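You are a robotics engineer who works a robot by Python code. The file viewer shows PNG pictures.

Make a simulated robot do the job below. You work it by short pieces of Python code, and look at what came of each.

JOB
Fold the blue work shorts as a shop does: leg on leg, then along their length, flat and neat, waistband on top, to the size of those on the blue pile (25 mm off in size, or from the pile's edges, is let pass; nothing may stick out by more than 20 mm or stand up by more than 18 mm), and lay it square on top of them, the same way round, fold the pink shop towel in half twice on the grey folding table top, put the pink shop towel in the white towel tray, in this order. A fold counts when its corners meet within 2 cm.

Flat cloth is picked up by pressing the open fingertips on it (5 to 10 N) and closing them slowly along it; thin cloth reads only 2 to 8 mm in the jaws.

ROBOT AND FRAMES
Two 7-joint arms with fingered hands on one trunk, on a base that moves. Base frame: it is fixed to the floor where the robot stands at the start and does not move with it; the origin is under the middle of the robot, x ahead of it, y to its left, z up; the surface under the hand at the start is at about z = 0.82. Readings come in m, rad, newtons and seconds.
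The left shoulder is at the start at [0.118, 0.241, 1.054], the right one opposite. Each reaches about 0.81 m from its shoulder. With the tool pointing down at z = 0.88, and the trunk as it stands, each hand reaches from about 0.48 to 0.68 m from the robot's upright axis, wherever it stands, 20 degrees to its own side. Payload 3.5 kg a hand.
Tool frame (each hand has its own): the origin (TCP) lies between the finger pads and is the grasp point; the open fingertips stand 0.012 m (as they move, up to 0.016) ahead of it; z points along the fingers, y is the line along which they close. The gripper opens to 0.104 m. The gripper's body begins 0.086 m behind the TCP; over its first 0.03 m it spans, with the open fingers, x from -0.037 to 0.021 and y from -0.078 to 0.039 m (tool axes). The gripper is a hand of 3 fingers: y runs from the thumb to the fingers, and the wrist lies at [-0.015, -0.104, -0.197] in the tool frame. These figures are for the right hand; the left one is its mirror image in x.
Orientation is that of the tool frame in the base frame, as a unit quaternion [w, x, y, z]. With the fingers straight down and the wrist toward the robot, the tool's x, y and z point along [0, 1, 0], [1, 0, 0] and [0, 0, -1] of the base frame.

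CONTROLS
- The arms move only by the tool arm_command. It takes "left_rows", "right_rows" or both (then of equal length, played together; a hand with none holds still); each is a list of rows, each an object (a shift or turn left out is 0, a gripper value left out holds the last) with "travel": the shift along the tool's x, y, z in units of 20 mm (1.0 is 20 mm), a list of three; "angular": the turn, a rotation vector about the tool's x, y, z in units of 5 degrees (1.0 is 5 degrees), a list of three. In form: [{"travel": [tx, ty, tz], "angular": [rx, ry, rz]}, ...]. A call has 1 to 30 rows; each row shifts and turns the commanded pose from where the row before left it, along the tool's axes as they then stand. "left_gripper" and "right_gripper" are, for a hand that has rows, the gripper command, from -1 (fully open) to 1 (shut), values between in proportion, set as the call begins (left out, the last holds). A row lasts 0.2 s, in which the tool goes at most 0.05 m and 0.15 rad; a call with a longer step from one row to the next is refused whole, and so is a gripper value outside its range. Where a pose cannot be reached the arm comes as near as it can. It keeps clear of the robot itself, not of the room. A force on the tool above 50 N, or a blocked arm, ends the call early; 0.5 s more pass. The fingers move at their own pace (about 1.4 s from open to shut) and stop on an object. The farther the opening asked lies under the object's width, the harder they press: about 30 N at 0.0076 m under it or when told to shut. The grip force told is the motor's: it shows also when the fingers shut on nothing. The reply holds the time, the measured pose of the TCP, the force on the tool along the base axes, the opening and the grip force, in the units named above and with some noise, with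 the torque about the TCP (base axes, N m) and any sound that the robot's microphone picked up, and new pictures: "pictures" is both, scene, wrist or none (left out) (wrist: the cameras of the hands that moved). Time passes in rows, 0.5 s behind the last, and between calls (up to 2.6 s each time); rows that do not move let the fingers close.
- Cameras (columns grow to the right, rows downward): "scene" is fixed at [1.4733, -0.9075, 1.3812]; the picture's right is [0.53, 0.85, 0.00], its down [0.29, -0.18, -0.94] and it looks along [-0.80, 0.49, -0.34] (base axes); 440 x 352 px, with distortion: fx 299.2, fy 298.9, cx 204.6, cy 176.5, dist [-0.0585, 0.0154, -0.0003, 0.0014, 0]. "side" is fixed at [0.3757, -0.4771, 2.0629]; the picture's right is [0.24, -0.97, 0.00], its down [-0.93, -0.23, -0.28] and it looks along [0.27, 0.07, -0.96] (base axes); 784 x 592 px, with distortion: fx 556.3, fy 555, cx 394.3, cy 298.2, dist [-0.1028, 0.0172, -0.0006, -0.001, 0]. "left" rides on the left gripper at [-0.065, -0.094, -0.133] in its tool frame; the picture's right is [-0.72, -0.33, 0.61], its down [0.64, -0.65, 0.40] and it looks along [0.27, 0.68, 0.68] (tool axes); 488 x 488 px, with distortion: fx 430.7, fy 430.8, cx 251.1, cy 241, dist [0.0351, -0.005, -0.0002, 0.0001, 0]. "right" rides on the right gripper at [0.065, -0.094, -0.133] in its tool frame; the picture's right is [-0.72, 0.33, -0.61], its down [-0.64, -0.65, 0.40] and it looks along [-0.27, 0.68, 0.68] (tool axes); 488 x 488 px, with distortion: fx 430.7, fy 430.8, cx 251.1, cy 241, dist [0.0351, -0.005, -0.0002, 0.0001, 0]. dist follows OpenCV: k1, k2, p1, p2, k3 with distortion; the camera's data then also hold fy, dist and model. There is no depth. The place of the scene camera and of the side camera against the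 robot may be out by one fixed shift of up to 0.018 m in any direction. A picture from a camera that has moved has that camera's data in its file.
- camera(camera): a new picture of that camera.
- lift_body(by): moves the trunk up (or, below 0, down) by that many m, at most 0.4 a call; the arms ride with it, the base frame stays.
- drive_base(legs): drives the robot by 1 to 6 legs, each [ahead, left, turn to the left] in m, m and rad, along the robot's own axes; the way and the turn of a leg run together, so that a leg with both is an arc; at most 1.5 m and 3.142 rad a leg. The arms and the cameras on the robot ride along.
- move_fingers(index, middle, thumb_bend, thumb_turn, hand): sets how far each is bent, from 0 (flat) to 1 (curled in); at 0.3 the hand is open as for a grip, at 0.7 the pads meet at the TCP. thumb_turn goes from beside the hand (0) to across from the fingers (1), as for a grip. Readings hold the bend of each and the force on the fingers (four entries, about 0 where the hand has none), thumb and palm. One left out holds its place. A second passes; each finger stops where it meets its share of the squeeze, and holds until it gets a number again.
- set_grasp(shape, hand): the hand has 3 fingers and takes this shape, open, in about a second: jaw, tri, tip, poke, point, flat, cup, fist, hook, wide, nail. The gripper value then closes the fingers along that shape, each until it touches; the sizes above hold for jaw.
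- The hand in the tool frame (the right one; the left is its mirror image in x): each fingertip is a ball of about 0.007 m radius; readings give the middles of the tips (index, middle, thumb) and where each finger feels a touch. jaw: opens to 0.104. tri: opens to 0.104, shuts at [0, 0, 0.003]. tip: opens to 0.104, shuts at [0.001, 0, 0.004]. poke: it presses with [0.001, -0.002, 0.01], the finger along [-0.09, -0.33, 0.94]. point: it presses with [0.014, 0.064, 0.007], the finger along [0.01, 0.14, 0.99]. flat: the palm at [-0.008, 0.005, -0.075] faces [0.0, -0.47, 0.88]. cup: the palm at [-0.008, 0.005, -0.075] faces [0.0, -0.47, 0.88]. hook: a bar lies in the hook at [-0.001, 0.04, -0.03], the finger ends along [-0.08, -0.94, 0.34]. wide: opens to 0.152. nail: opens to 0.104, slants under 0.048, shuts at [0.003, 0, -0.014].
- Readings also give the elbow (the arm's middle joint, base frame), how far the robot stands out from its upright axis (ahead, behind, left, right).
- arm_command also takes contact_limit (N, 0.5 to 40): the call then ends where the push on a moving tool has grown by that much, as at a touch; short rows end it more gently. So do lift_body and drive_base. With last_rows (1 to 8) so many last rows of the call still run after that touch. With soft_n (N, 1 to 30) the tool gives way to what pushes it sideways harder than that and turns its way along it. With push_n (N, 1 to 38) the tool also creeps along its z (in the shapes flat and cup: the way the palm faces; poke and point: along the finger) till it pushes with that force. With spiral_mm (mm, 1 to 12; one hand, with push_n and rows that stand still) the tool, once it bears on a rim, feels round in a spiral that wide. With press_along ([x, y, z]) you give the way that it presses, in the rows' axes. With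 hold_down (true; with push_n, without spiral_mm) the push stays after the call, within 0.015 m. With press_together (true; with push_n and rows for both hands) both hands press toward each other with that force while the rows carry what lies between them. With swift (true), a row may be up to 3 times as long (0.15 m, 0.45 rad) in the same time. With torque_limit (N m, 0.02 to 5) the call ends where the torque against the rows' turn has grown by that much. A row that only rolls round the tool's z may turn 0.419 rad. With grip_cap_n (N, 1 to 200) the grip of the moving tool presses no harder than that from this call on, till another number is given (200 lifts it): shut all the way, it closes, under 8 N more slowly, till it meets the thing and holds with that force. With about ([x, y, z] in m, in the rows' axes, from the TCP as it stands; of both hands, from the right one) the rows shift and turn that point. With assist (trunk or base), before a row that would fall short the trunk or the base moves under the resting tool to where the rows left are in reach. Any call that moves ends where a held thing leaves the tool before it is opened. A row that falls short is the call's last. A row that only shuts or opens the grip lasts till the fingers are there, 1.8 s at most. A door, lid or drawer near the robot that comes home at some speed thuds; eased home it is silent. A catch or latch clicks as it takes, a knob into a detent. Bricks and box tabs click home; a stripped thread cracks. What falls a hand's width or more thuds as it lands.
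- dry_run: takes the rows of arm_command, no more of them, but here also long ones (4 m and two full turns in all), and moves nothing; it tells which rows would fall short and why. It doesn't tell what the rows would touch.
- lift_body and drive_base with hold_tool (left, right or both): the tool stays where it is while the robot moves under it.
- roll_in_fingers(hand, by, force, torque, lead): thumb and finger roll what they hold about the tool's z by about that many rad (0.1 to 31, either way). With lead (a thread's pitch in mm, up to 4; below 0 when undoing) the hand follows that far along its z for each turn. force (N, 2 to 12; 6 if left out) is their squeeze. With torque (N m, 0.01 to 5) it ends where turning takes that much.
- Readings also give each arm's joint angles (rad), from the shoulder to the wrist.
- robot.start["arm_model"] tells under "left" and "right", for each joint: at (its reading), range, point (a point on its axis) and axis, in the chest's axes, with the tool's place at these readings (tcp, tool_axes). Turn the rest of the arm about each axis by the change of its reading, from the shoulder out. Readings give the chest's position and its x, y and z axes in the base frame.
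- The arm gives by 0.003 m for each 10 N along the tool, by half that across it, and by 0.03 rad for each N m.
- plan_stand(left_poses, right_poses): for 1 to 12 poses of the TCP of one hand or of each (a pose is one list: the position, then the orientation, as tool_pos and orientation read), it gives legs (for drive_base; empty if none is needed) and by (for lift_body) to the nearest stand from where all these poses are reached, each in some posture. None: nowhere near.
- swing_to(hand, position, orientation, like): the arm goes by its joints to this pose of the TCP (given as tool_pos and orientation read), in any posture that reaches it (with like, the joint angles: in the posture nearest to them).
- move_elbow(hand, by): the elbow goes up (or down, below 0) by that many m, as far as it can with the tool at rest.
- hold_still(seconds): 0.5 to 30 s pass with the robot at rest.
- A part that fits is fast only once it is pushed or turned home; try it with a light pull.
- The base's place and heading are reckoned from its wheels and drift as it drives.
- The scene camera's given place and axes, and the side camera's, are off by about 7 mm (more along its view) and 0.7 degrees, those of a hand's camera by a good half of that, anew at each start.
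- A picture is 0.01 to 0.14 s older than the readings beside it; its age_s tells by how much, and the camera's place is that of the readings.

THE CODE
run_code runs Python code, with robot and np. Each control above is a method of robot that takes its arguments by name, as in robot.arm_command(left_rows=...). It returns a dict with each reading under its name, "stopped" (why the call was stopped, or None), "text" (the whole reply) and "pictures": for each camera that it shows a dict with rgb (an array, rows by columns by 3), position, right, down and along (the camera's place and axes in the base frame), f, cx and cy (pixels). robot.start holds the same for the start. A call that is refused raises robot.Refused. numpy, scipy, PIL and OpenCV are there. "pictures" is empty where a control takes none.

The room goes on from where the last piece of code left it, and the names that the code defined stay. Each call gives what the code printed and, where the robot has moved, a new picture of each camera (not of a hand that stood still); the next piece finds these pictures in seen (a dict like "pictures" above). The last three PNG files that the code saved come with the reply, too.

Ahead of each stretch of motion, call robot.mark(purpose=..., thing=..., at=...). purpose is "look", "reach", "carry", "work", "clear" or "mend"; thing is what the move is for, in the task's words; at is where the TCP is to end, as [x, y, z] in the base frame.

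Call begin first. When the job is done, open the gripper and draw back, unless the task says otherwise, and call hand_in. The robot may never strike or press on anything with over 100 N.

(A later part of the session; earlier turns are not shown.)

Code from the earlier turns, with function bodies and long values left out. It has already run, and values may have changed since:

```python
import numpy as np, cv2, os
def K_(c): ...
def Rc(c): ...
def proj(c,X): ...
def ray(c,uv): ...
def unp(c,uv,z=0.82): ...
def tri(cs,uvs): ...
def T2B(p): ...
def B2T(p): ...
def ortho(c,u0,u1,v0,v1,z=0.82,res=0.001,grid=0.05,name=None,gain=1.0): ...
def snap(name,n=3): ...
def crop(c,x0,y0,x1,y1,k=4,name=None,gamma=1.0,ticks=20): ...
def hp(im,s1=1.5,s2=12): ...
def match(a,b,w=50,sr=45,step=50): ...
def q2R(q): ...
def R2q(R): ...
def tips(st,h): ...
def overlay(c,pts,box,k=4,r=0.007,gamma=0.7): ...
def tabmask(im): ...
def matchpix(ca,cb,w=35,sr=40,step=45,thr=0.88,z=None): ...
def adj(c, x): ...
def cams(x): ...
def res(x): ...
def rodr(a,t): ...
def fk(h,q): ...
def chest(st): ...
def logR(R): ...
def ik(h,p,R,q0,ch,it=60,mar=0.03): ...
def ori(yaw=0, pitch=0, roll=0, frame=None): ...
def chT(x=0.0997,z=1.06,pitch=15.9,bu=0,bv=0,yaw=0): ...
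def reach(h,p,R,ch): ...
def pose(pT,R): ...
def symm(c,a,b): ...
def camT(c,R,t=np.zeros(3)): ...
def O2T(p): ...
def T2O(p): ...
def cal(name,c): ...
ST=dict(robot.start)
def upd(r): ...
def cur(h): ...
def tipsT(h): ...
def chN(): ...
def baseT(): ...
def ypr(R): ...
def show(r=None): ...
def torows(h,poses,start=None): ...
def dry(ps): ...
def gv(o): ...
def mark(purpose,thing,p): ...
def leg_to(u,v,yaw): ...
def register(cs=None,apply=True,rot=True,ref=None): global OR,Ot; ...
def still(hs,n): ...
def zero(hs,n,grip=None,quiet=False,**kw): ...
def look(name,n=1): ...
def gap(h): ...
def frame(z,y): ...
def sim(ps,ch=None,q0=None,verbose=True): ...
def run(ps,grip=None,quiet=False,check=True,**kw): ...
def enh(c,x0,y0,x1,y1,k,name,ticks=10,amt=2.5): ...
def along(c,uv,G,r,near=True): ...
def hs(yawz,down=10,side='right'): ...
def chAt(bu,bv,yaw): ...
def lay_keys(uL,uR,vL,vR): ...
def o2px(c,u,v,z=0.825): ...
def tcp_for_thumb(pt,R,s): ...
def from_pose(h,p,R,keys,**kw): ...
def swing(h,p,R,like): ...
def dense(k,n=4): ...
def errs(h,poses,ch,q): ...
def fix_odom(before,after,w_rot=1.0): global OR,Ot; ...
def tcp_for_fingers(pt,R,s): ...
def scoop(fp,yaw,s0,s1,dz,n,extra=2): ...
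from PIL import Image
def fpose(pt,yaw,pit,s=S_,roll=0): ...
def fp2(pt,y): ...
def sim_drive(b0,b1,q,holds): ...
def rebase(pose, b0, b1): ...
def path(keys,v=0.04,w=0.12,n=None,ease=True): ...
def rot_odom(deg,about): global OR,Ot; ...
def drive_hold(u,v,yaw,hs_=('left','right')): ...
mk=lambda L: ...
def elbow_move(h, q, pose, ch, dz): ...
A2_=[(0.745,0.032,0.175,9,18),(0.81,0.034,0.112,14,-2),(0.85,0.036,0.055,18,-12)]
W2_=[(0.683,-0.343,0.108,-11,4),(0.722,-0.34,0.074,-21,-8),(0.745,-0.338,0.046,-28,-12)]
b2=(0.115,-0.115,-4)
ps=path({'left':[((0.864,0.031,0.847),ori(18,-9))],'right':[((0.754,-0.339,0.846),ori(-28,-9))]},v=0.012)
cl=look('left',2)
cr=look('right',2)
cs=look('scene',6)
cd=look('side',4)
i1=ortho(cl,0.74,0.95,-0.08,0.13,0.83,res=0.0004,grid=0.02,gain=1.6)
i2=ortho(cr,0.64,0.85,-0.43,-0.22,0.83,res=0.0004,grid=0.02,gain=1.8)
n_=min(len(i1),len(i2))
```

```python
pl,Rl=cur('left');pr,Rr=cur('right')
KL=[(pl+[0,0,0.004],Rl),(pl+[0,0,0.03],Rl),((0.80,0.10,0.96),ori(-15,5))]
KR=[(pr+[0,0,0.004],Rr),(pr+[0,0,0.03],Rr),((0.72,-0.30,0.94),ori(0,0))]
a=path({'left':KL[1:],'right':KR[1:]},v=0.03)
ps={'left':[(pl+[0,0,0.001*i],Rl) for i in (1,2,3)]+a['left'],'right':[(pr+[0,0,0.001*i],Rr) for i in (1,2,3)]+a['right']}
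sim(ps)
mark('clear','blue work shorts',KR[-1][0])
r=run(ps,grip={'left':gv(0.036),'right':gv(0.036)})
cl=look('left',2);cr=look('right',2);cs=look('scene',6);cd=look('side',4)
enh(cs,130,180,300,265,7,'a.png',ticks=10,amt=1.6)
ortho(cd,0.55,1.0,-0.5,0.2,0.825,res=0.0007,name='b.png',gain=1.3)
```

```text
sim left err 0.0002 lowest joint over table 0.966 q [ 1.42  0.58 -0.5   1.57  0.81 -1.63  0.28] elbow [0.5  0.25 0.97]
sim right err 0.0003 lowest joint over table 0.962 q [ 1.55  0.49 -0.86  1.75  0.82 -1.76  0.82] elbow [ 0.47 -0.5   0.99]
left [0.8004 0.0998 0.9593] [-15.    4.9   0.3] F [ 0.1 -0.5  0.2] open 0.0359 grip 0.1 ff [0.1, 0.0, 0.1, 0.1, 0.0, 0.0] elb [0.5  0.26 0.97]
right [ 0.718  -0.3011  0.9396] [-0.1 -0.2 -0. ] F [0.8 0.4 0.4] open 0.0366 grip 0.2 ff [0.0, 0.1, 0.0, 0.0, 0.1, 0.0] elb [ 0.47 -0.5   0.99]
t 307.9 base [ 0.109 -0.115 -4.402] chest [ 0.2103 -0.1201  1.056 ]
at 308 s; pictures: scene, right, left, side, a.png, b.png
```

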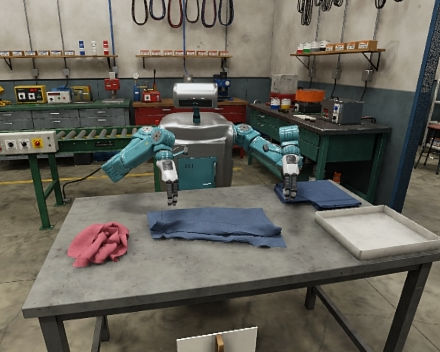

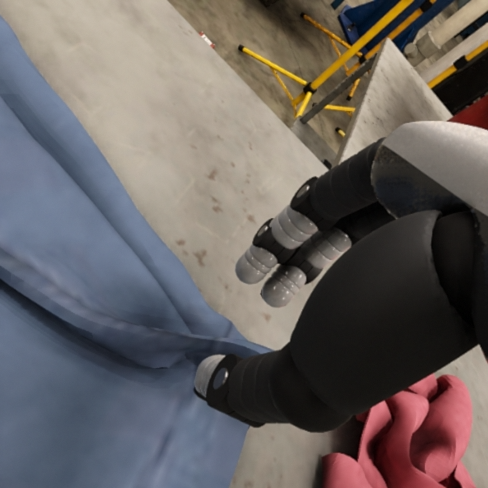

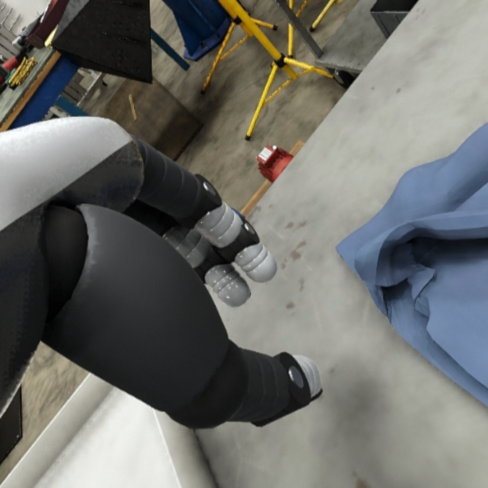

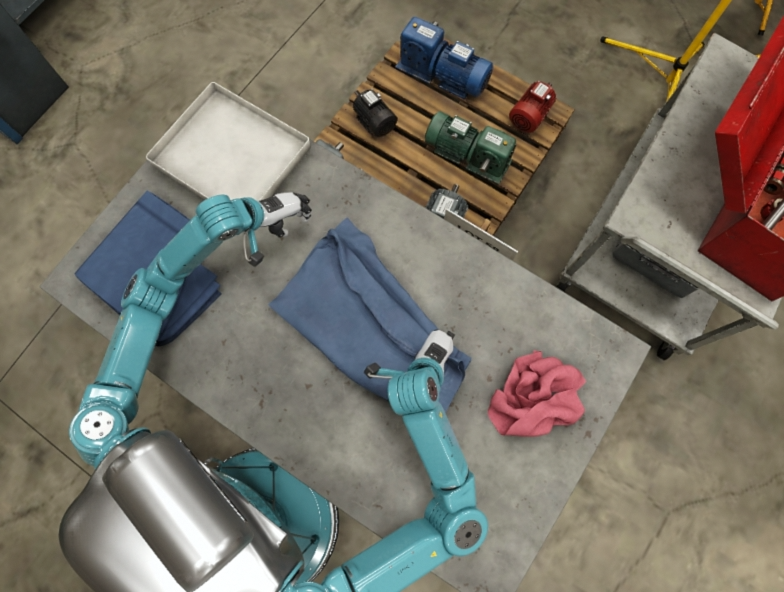

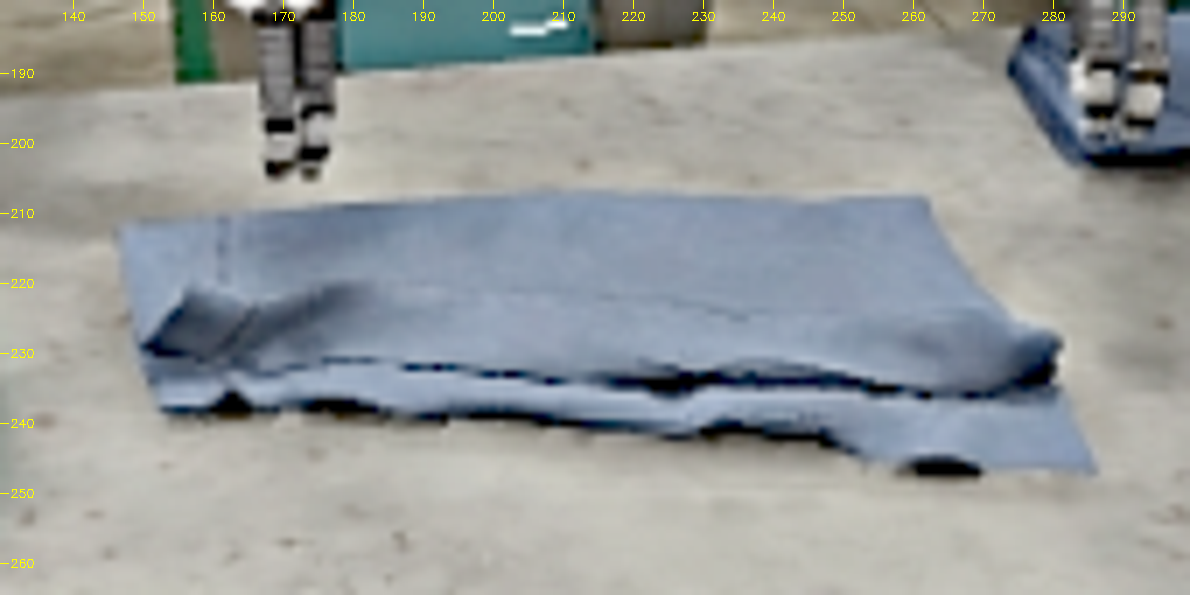

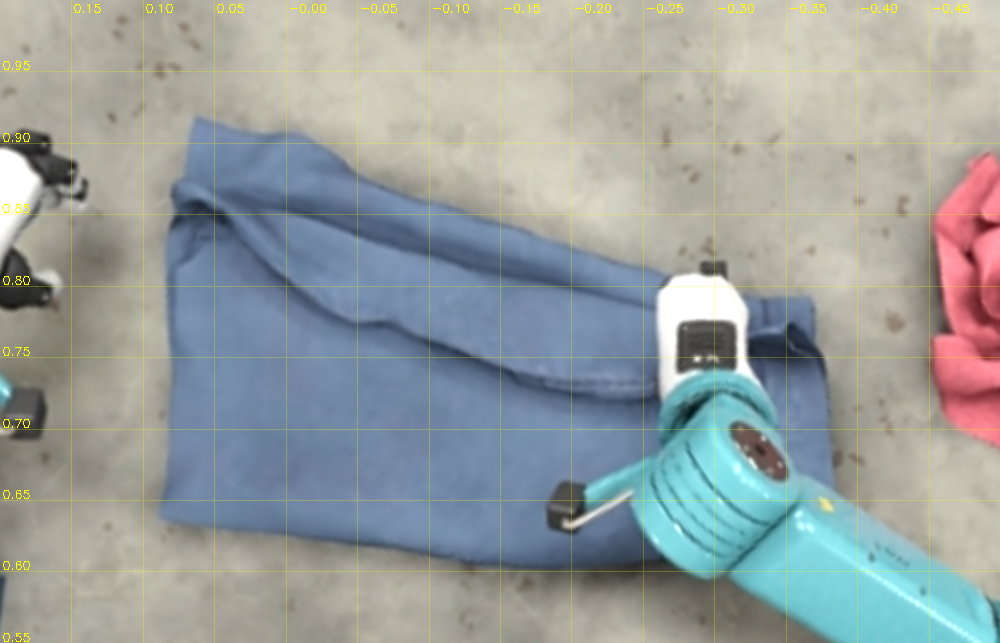

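```python
cl=look('left',4);cr=look('right',4)
enh(cl,325,150,488,420,4,'a.png',ticks=20,amt=1.8)
enh(cr,0,150,290,488,3,'b.png',ticks=20,amt=1.8)
cd=look('side',8)
enh(cd,300,210,480,390,6,'c.png',ticks=20,amt=2.2)
```

```text
at 308 s; pictures: a.png, b.png, c.png
```

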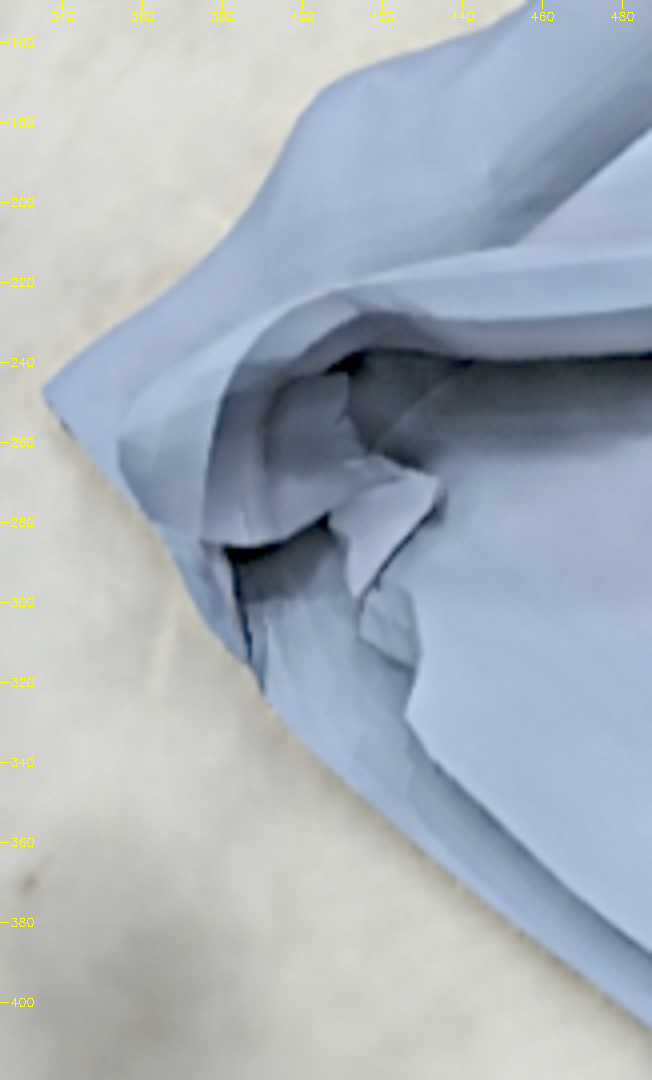

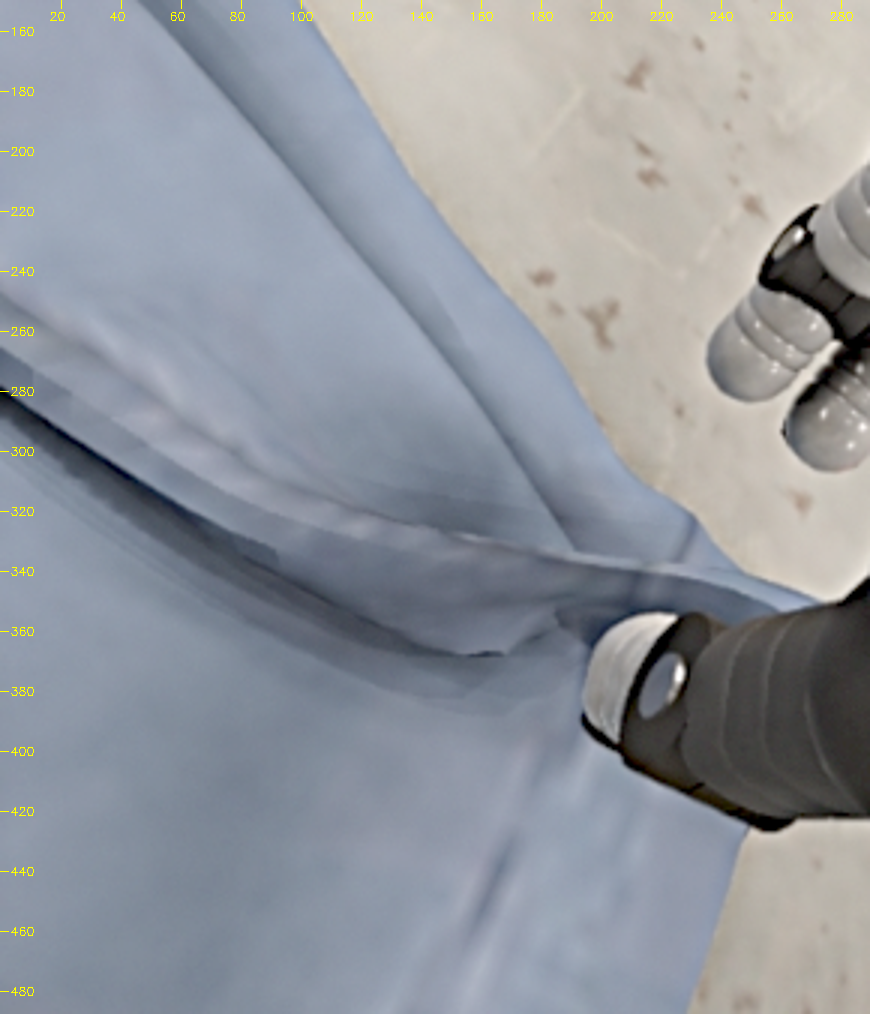

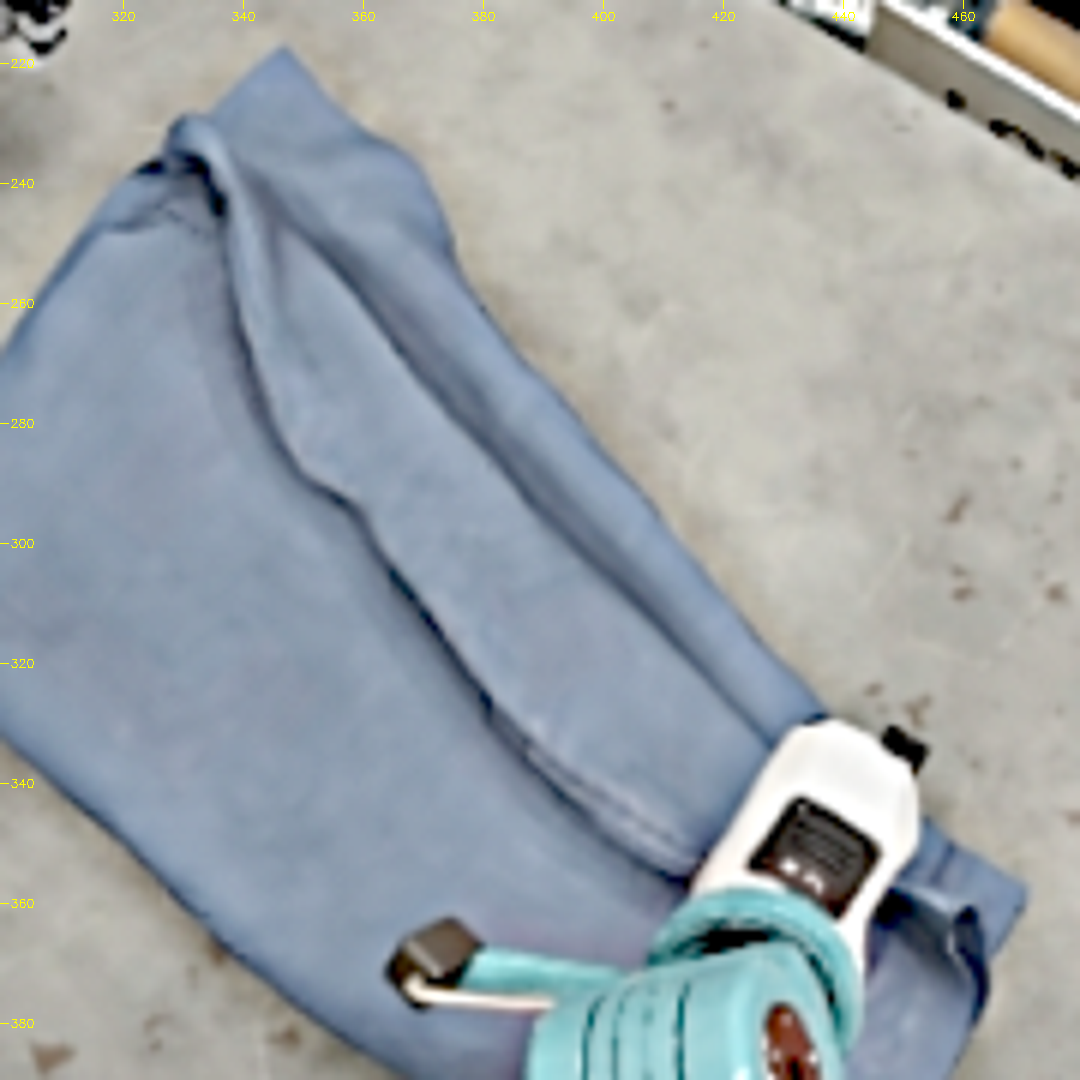

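```python
KL=[fpose((0.755,0.0,0.875),-24,-10),fpose((0.755,-0.004,0.844),-24,-11)]
KR=[fpose((0.70,-0.205,0.875),3,-10),fpose((0.70,-0.20,0.844),3,-11)]
ps=path({'left':KL,'right':KR},v=0.02,w=0.06)
print(len(ps['left']));o=sim(ps);dry(ps)
SL=[fpose((0.895,-0.03,0.846),-22,-11)];SR=[fpose((0.85,-0.235,0.846),0,-11)]
sim({'left':dense([KL[-1]]+SL),'right':dense([KR[-1]]+SR)},None,o)
mark('work','blue work shorts',SR[0][0])
r=run(ps,grip={'left':-1,'right':-1})
print(tipsT('left'),tipsT('right'))
cl=look('left',2);cr=look('right',2)
```

```text
10
sim left err 0.0003 lowest joint over table 0.918 q [ 1.26  0.51 -0.64  1.8   0.87 -1.8   0.43] elbow [0.49 0.23 0.92]
sim right err 0.0003 lowest joint over table 0.946 q [ 1.44  0.31 -1.    1.86  0.82 -1.88  1.05] elbow [ 0.48 -0.45  0.95]
dry: 10 rows; every row is in reach
left fingertips at the last pose, as now bent (base frame): [[0.677, -0.241, 0.85], [0.689, -0.229, 0.85], [0.645, -0.203, 0.861]]
right fingertips at the last pose, as now bent (base frame): [[0.559, -0.41, 0.851], [0.554, -0.426, 0.85], [0.509, -0.401, 0.861]]
sim left err 0.0002 lowest joint over table 0.929 q [ 1.58  0.21 -0.73  0.9   0.77 -1.5   0.11] elbow [0.54 0.14 0.99]
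sim right err 0.0001 lowest joint over table 0.955 q [ 1.62  0.15 -1.    1.07  0.8  -1.55  0.66] elbow [ 0.51 -0.4   1.  ]
left [0.7018 0.0177 0.8587] [-24.2 -10.8   0.1] F [ 0.8 -0.1 -0.3] open 0.1041 grip 0.1 ff [0.0, 0.0, 0.0, 0.1, 0.1, 0.0] elb [0.5  0.25 0.94]
right [ 0.6439 -0.2022  0.8591] [  3.3 -10.6   0. ] F [-0.1  0.6 -0.1] open 0.0978 grip 0.1 ff [0.0, 0.0, 0.1, 0.1, 0.0, 0.0] elb [ 0.49 -0.47  0.98]
t 310.3 base [ 0.109 -0.115 -4.402] chest [ 0.2102 -0.1203  1.0572]
[[ 0.7518 -0.0113  0.8444]
 [ 0.758   0.0046  0.8439]
 [ 0.6481  0.0405  0.8679]] [[ 0.6961 -0.1931  0.845 ]
 [ 0.7022 -0.21    0.8441]
 [ 0.5853 -0.2055  0.8685]]
at 314 s; pictures: scene, right, left, side
```

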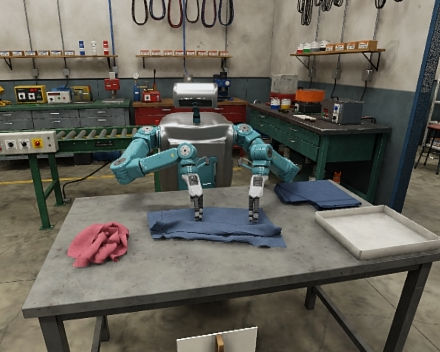

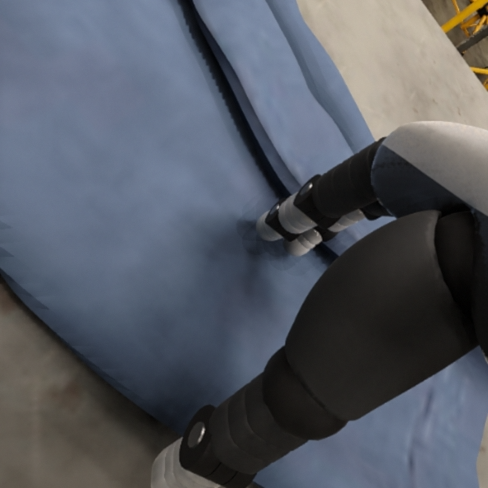

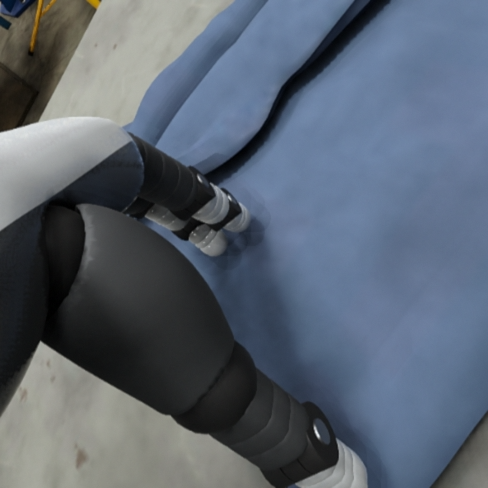

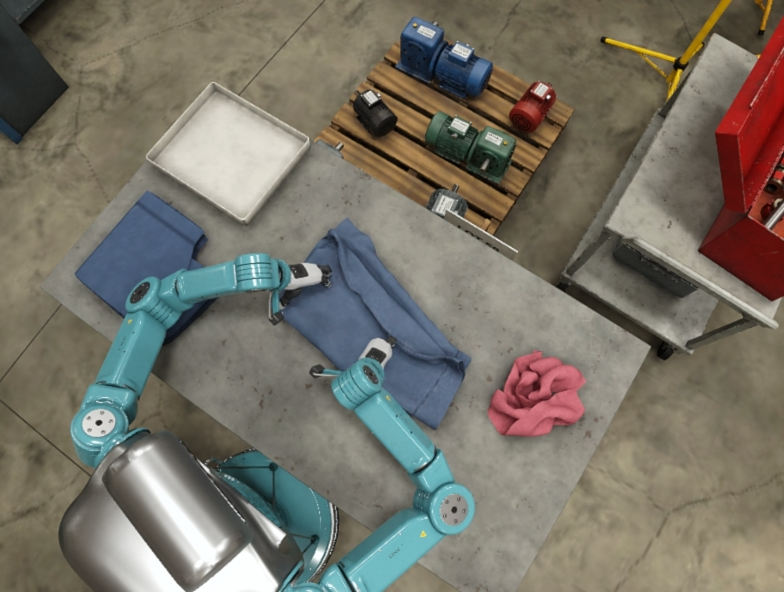

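```python
ps=path({'left':[fpose((0.845,-0.02,0.844),-23,-11)],'right':[fpose((0.79,-0.22,0.844),1,-11)]},v=0.016)
r=run(ps)
cl=look('left',2);cr=look('right',2);cs=look('scene',6);cd=look('side',4)
enh(cs,130,180,300,265,7,'a.png',ticks=10,amt=1.6)
ortho(cd,0.55,1.0,-0.5,0.2,0.825,res=0.0007,name='b.png',gain=1.3)
```

```text
left [0.7912 0.0028 0.8597] [-22.8 -11.3  -0. ] F [-0.1 -0.  -0.9] open 0.1041 grip 0.1 ff [0.1, 0.0, 0.1, 0.1, 0.0, 0.0] elb [0.53 0.19 0.97]
right [ 0.7318 -0.2195  0.8601] [  0.9 -11.4   0.1] F [-0.2  0.5  0.8] open 0.0978 grip 0.0 ff [0.0, 0.0, 0.1, 0.0, 0.0, 0.2] elb [ 0.5  -0.45  1.  ]
t 317.8 base [ 0.109 -0.115 -4.402] chest [ 0.2103 -0.1203  1.0567]
at 328 s; pictures: scene, right, left, side, a.png, b.png
```

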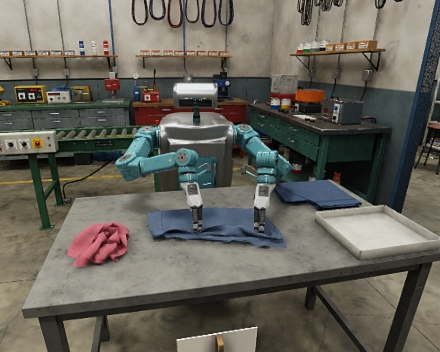

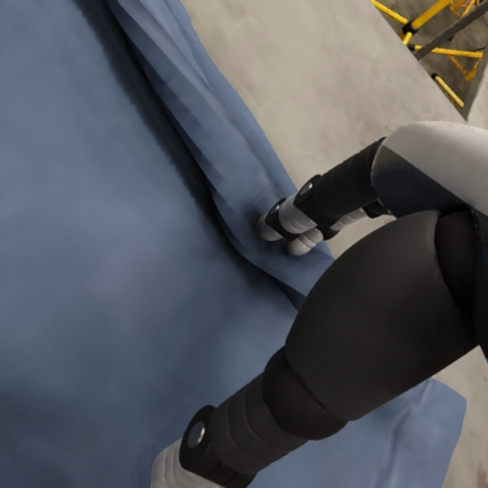

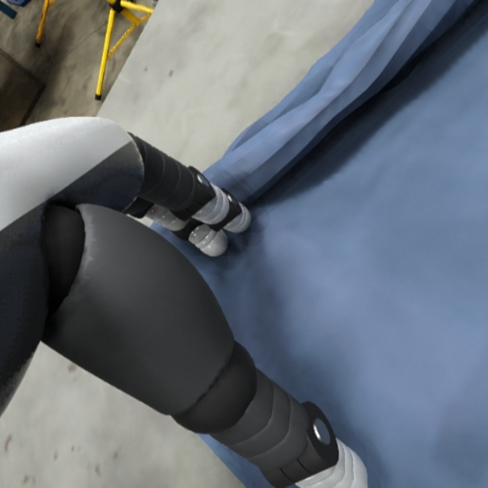

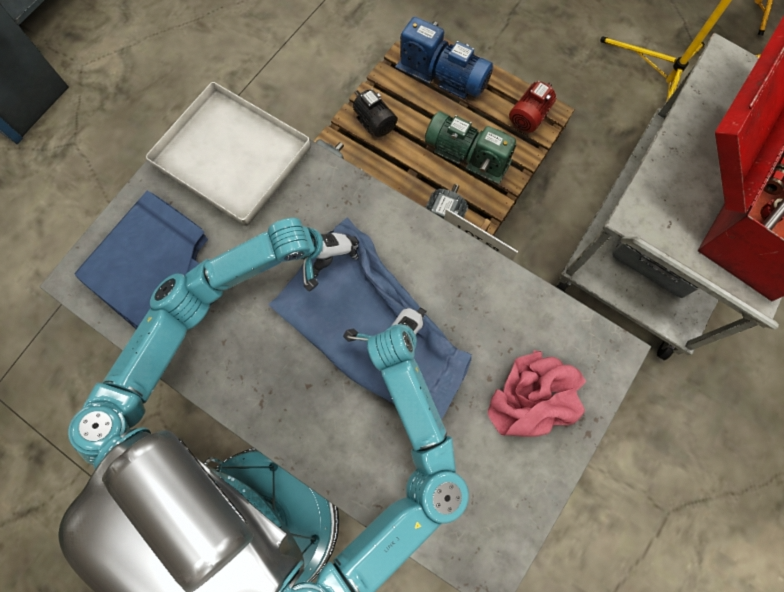

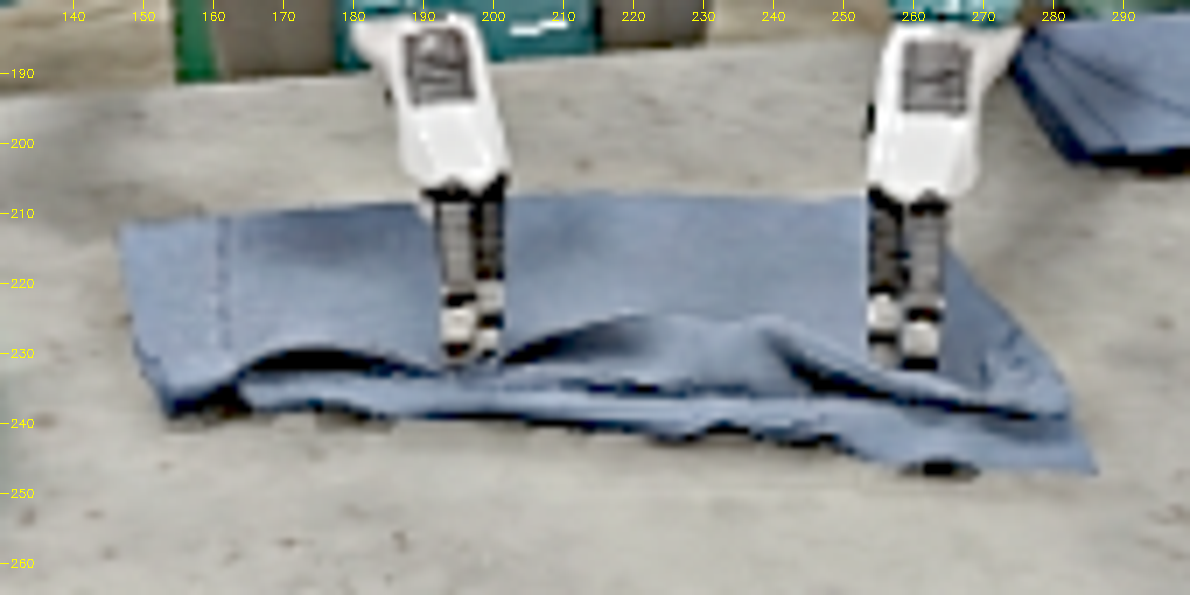

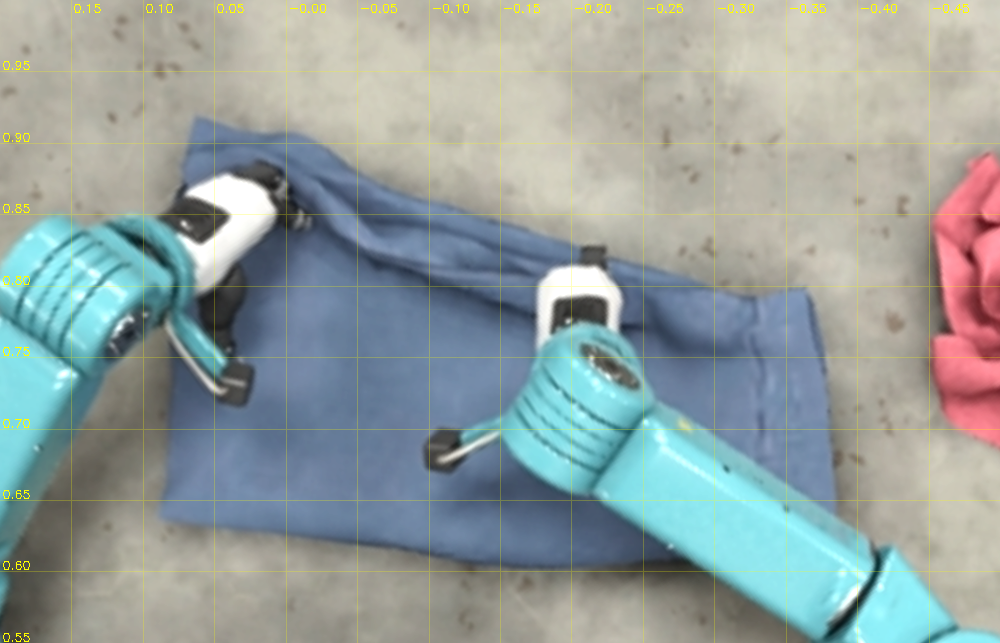

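```python
ps=path({'left':[fpose((0.897,-0.028,0.844),-22,-11)],'right':[fpose((0.842,-0.228,0.843),0,-11)]},v=0.014)
r=run(ps)
cl=look('left',2);cr=look('right',2);cs=look('scene',6);cd=look('side',4)
enh(cs,130,180,300,265,7,'a.png',ticks=10,amt=1.6)
ortho(cd,0.55,1.0,-0.5,0.2,0.825,res=0.0007,name='b.png',gain=1.3)
```

```text
left [ 0.8438 -0.0058  0.8587] [-22.2 -10.8  -0.1] F [0.2 0.5 0.8] open 0.1041 grip 0.0 ff [0.0, 0.1, 0.1, 0.0, 0.0, 0.0] elb [0.55 0.14 1.  ]
right [ 0.7827 -0.2288  0.8585] [  0.3 -11.   -0.1] F [-0.2 -0.5  0.9] open 0.0969 grip 0.0 ff [0.1, 0.0, 0.0, 0.0, 0.0, 0.1] elb [ 0.51 -0.42  1.01]
t 332.0 base [ 0.109 -0.115 -4.402] chest [ 0.2104 -0.1204  1.0567]
at 342 s; pictures: scene, right, left, side, a.png, b.png
```

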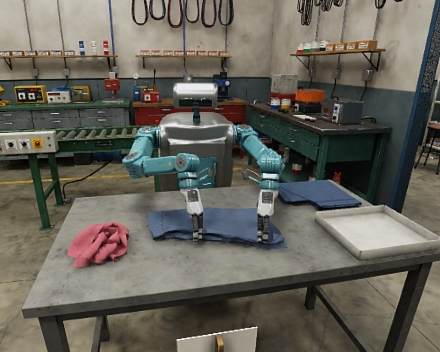

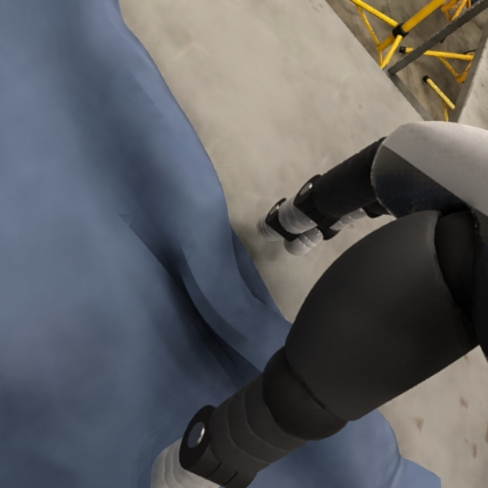

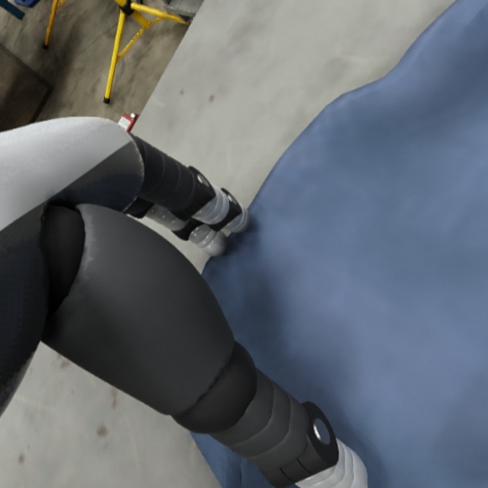

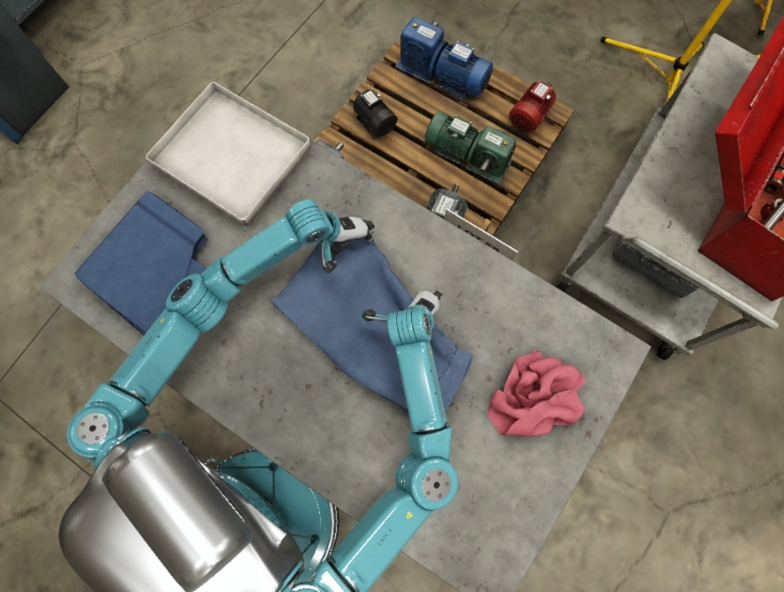

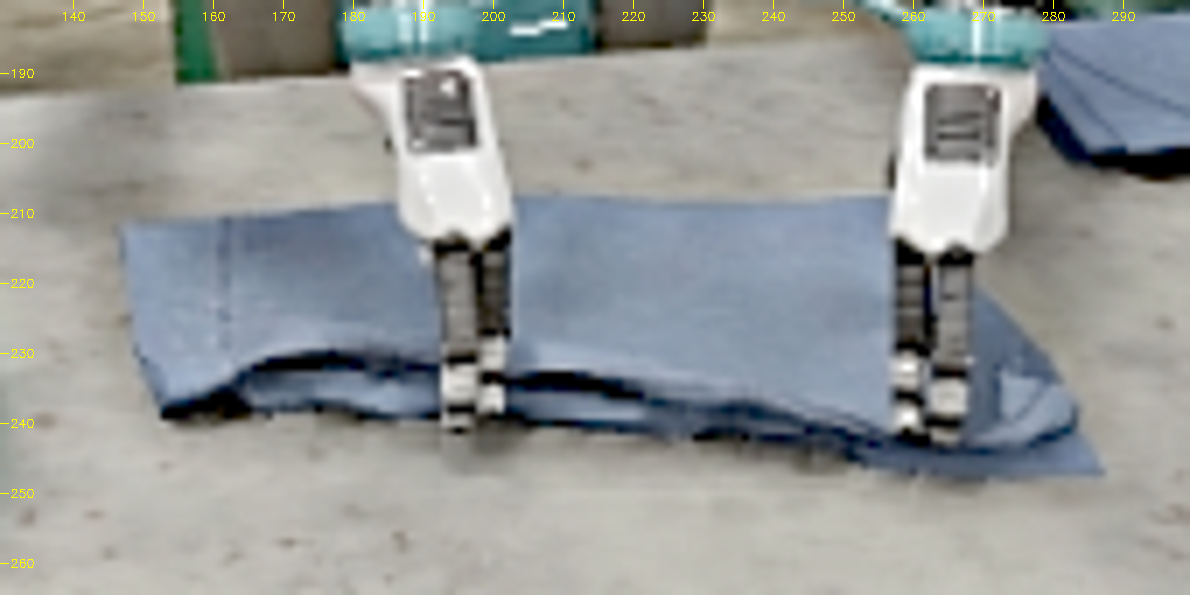

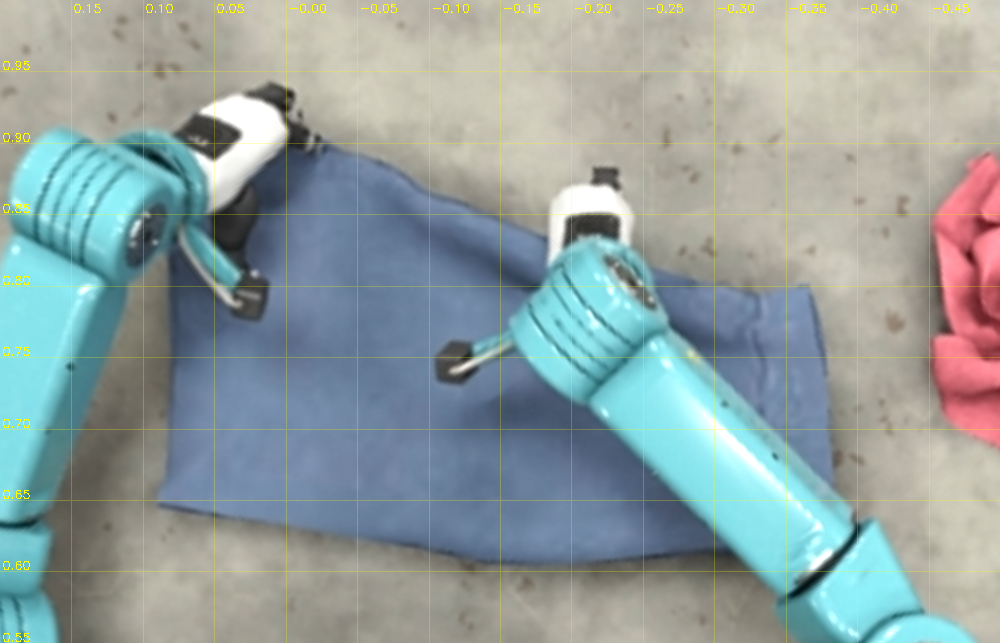

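```python
pl,Rl=cur('left');pr,Rr=cur('right')
KL=[(pl+[0,0,0.035],Rl),((0.80,0.10,0.93),ori(-30,-3))]
KR=[(pr+[0,0,0.04],Rr),((0.70,-0.42,0.95),ori(35,3))]
ps=path({'left':KL,'right':KR},v=0.035)
sim(ps)
mark('clear','blue work shorts',KR[-1][0])
r=run(ps)
cl=look('left',3);cr=look('right',3);cs=look('scene',6);cd=look('side',6)
enh(cs,130,180,300,265,7,'a.png',ticks=10,amt=1.6)
ortho(cd,0.55,1.0,-0.5,0.2,0.83,res=0.0006,name='b.png',gain=1.3)
enh(cl,230,100,488,420,3,'c.png',ticks=20,amt=1.8)
```

```text
sim left err 0.0003 lowest joint over table 0.986 q [ 1.51  0.61 -0.64  1.36  1.06 -1.58  0.  ] elbow [0.51 0.26 0.99]
sim right err 0.0001 lowest joint over table 1.009 q [ 1.54  0.92 -0.82  1.66  1.45 -1.39 -0.05] elbow [ 0.39 -0.6   1.01]
left [0.8    0.1003 0.9306] [-29.6  -2.8   0.1] F [-0.8 -0.3  0.1] open 0.1041 grip 0.0 ff [0.0, 0.1, 0.0, 0.0, 0.0, 0.0] elb [0.51 0.26 0.99]
right [ 0.6999 -0.4221  0.9476] [35.   3.4 -0.1] F [-0.3 -0.2  0.3] open 0.0969 grip 0.1 ff [0.0, 0.0, 0.0, 0.0, 0.0, 0.0] elb [ 0.39 -0.61  1.01]
t 346.6 base [ 0.109 -0.115 -4.402] chest [ 0.2101 -0.1204  1.0572]
at 360 s; pictures: scene, right, left, side, a.png, b.png, c.png
```

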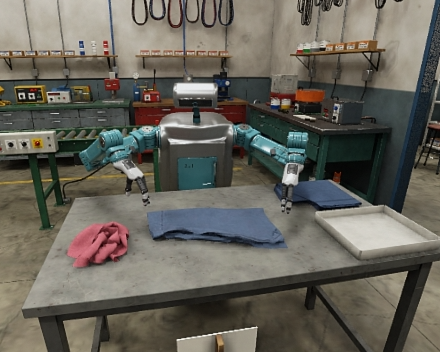

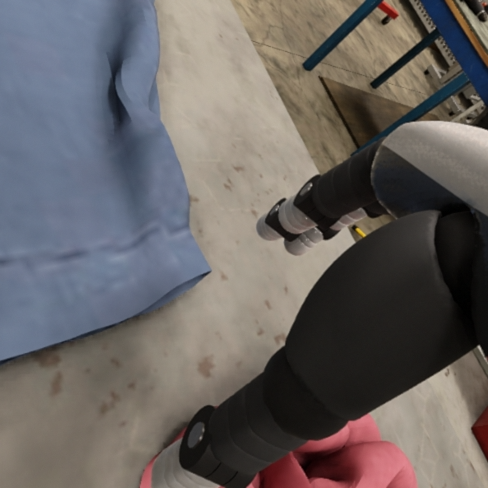

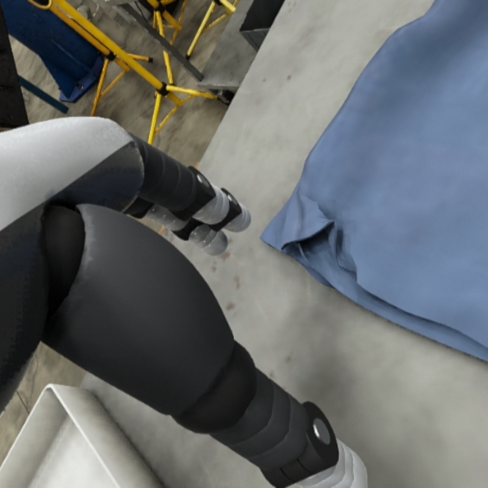

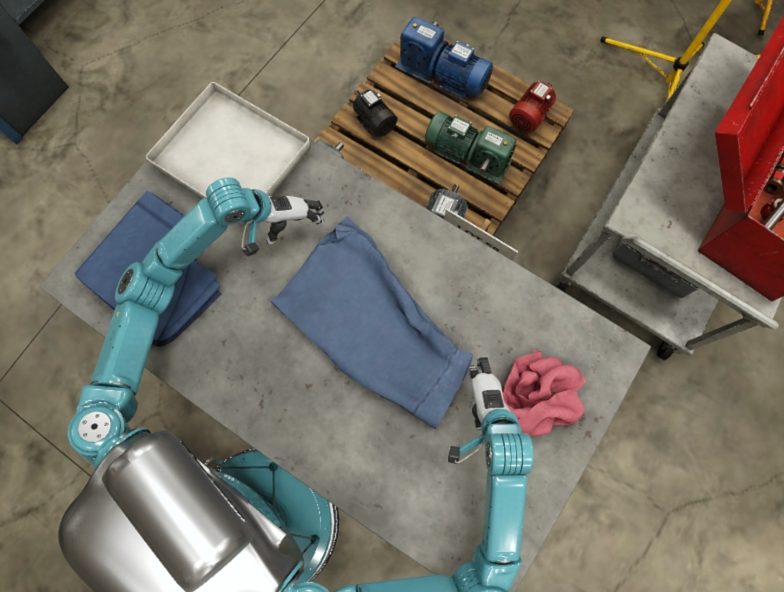

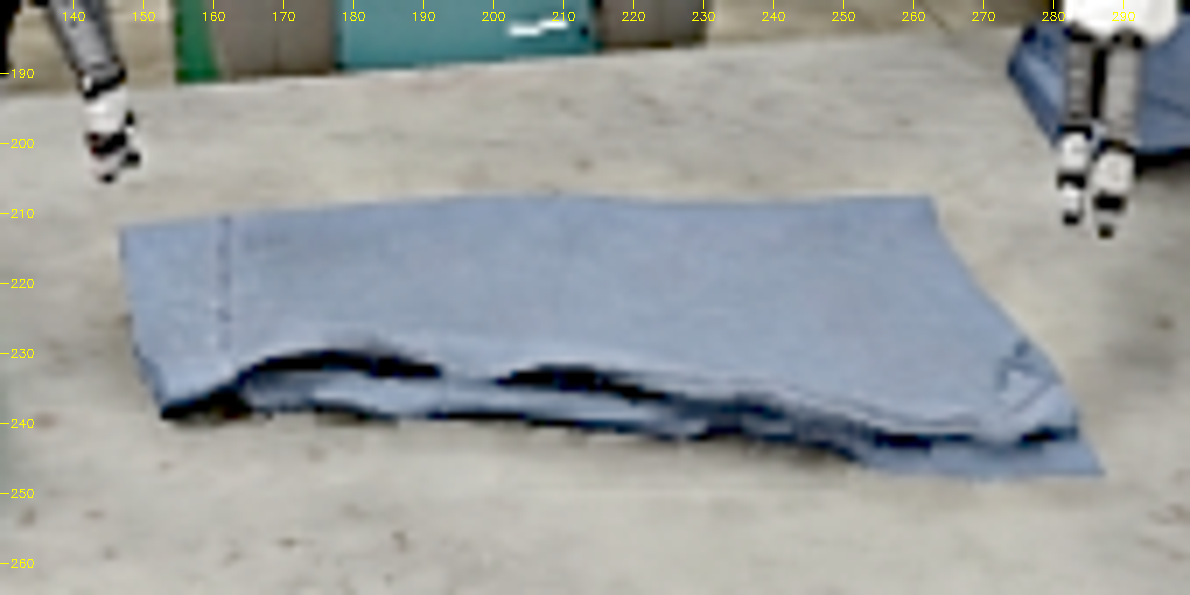

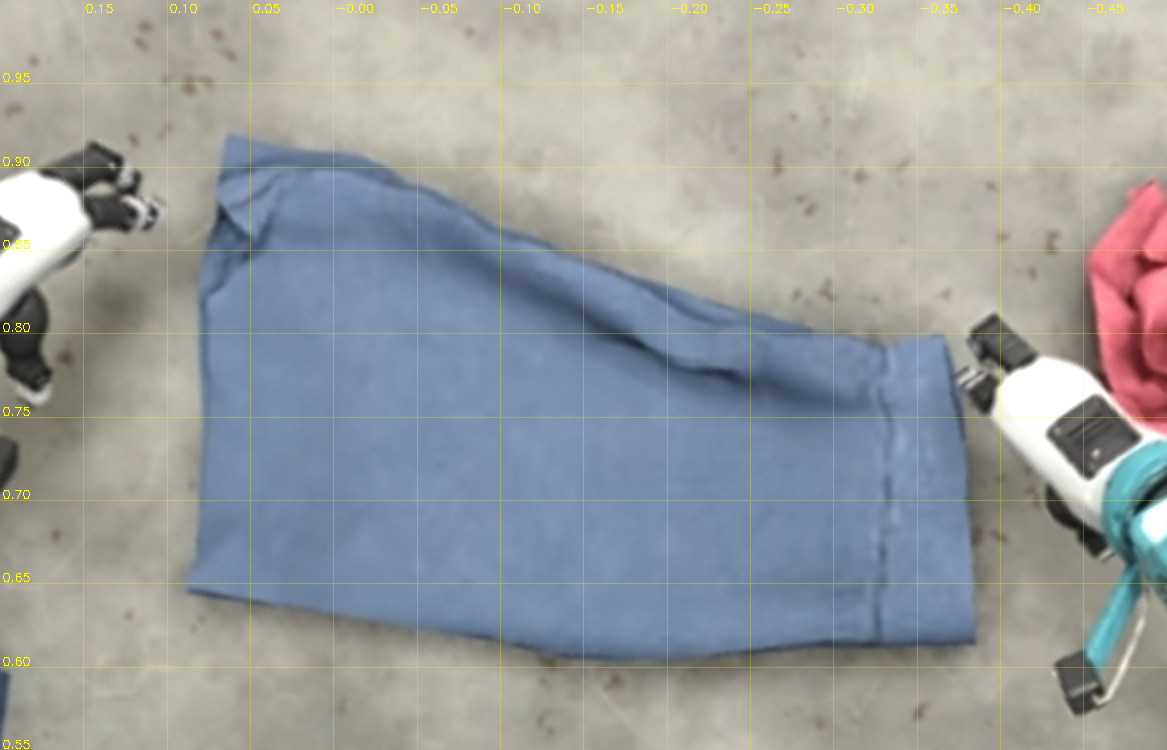

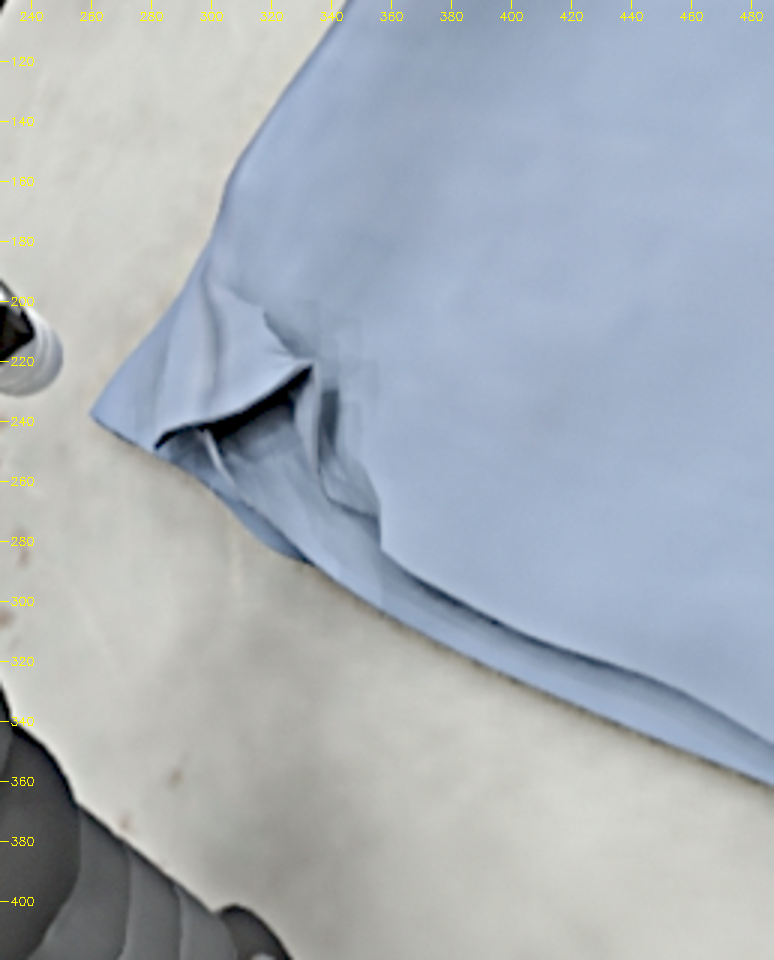

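```python
enh(cd,315,208,365,262,18,'a.png',ticks=5,amt=2.0)
def s2(u,v,z=0.83): return proj(cd,np.array([[u,v,z]]))[0]
for nm,a,b in [('tip',(333,222),s2(0.856,0.046)),('foldhem',(282,247),s2(0.879,0.069)),('A2',(259,237),s2(0.919,0.063)),('hem',(356,283),s2(0.826,0.071))]:
    print(nm,b,tri([cl,cd],[a,b]))
print(tri([cr,cd],[(211,271),s2(0.799,-0.366)]),tri([cr,cd],[(130,120),s2(0.776,-0.24)]))
enh(cr,0,0,260,380,3,'b.png',ticks=20,amt=1.8)
```

```text
tip [337.4967 239.8362] (array([0.8484, 0.038 , 0.8509]), [0.0022, 0.0022])
foldhem [335.2488 227.4862] (array([0.8731, 0.0624, 0.8513]), [0.0006, 0.0006])
A2 [346.9003 216.0562] (array([0.9171, 0.0607, 0.8315]), [0.002, 0.002])
hem [321.6189 244.1677] (array([0.8218, 0.0662, 0.8408]), [0.0018, 0.0018])
(array([ 0.8006, -0.3695,  0.8287]), [0.0036, 0.0036]) (array([ 0.7758, -0.2429,  0.8414]), [0.0029, 0.0029])
at 360 s; pictures: a.png, b.png
```

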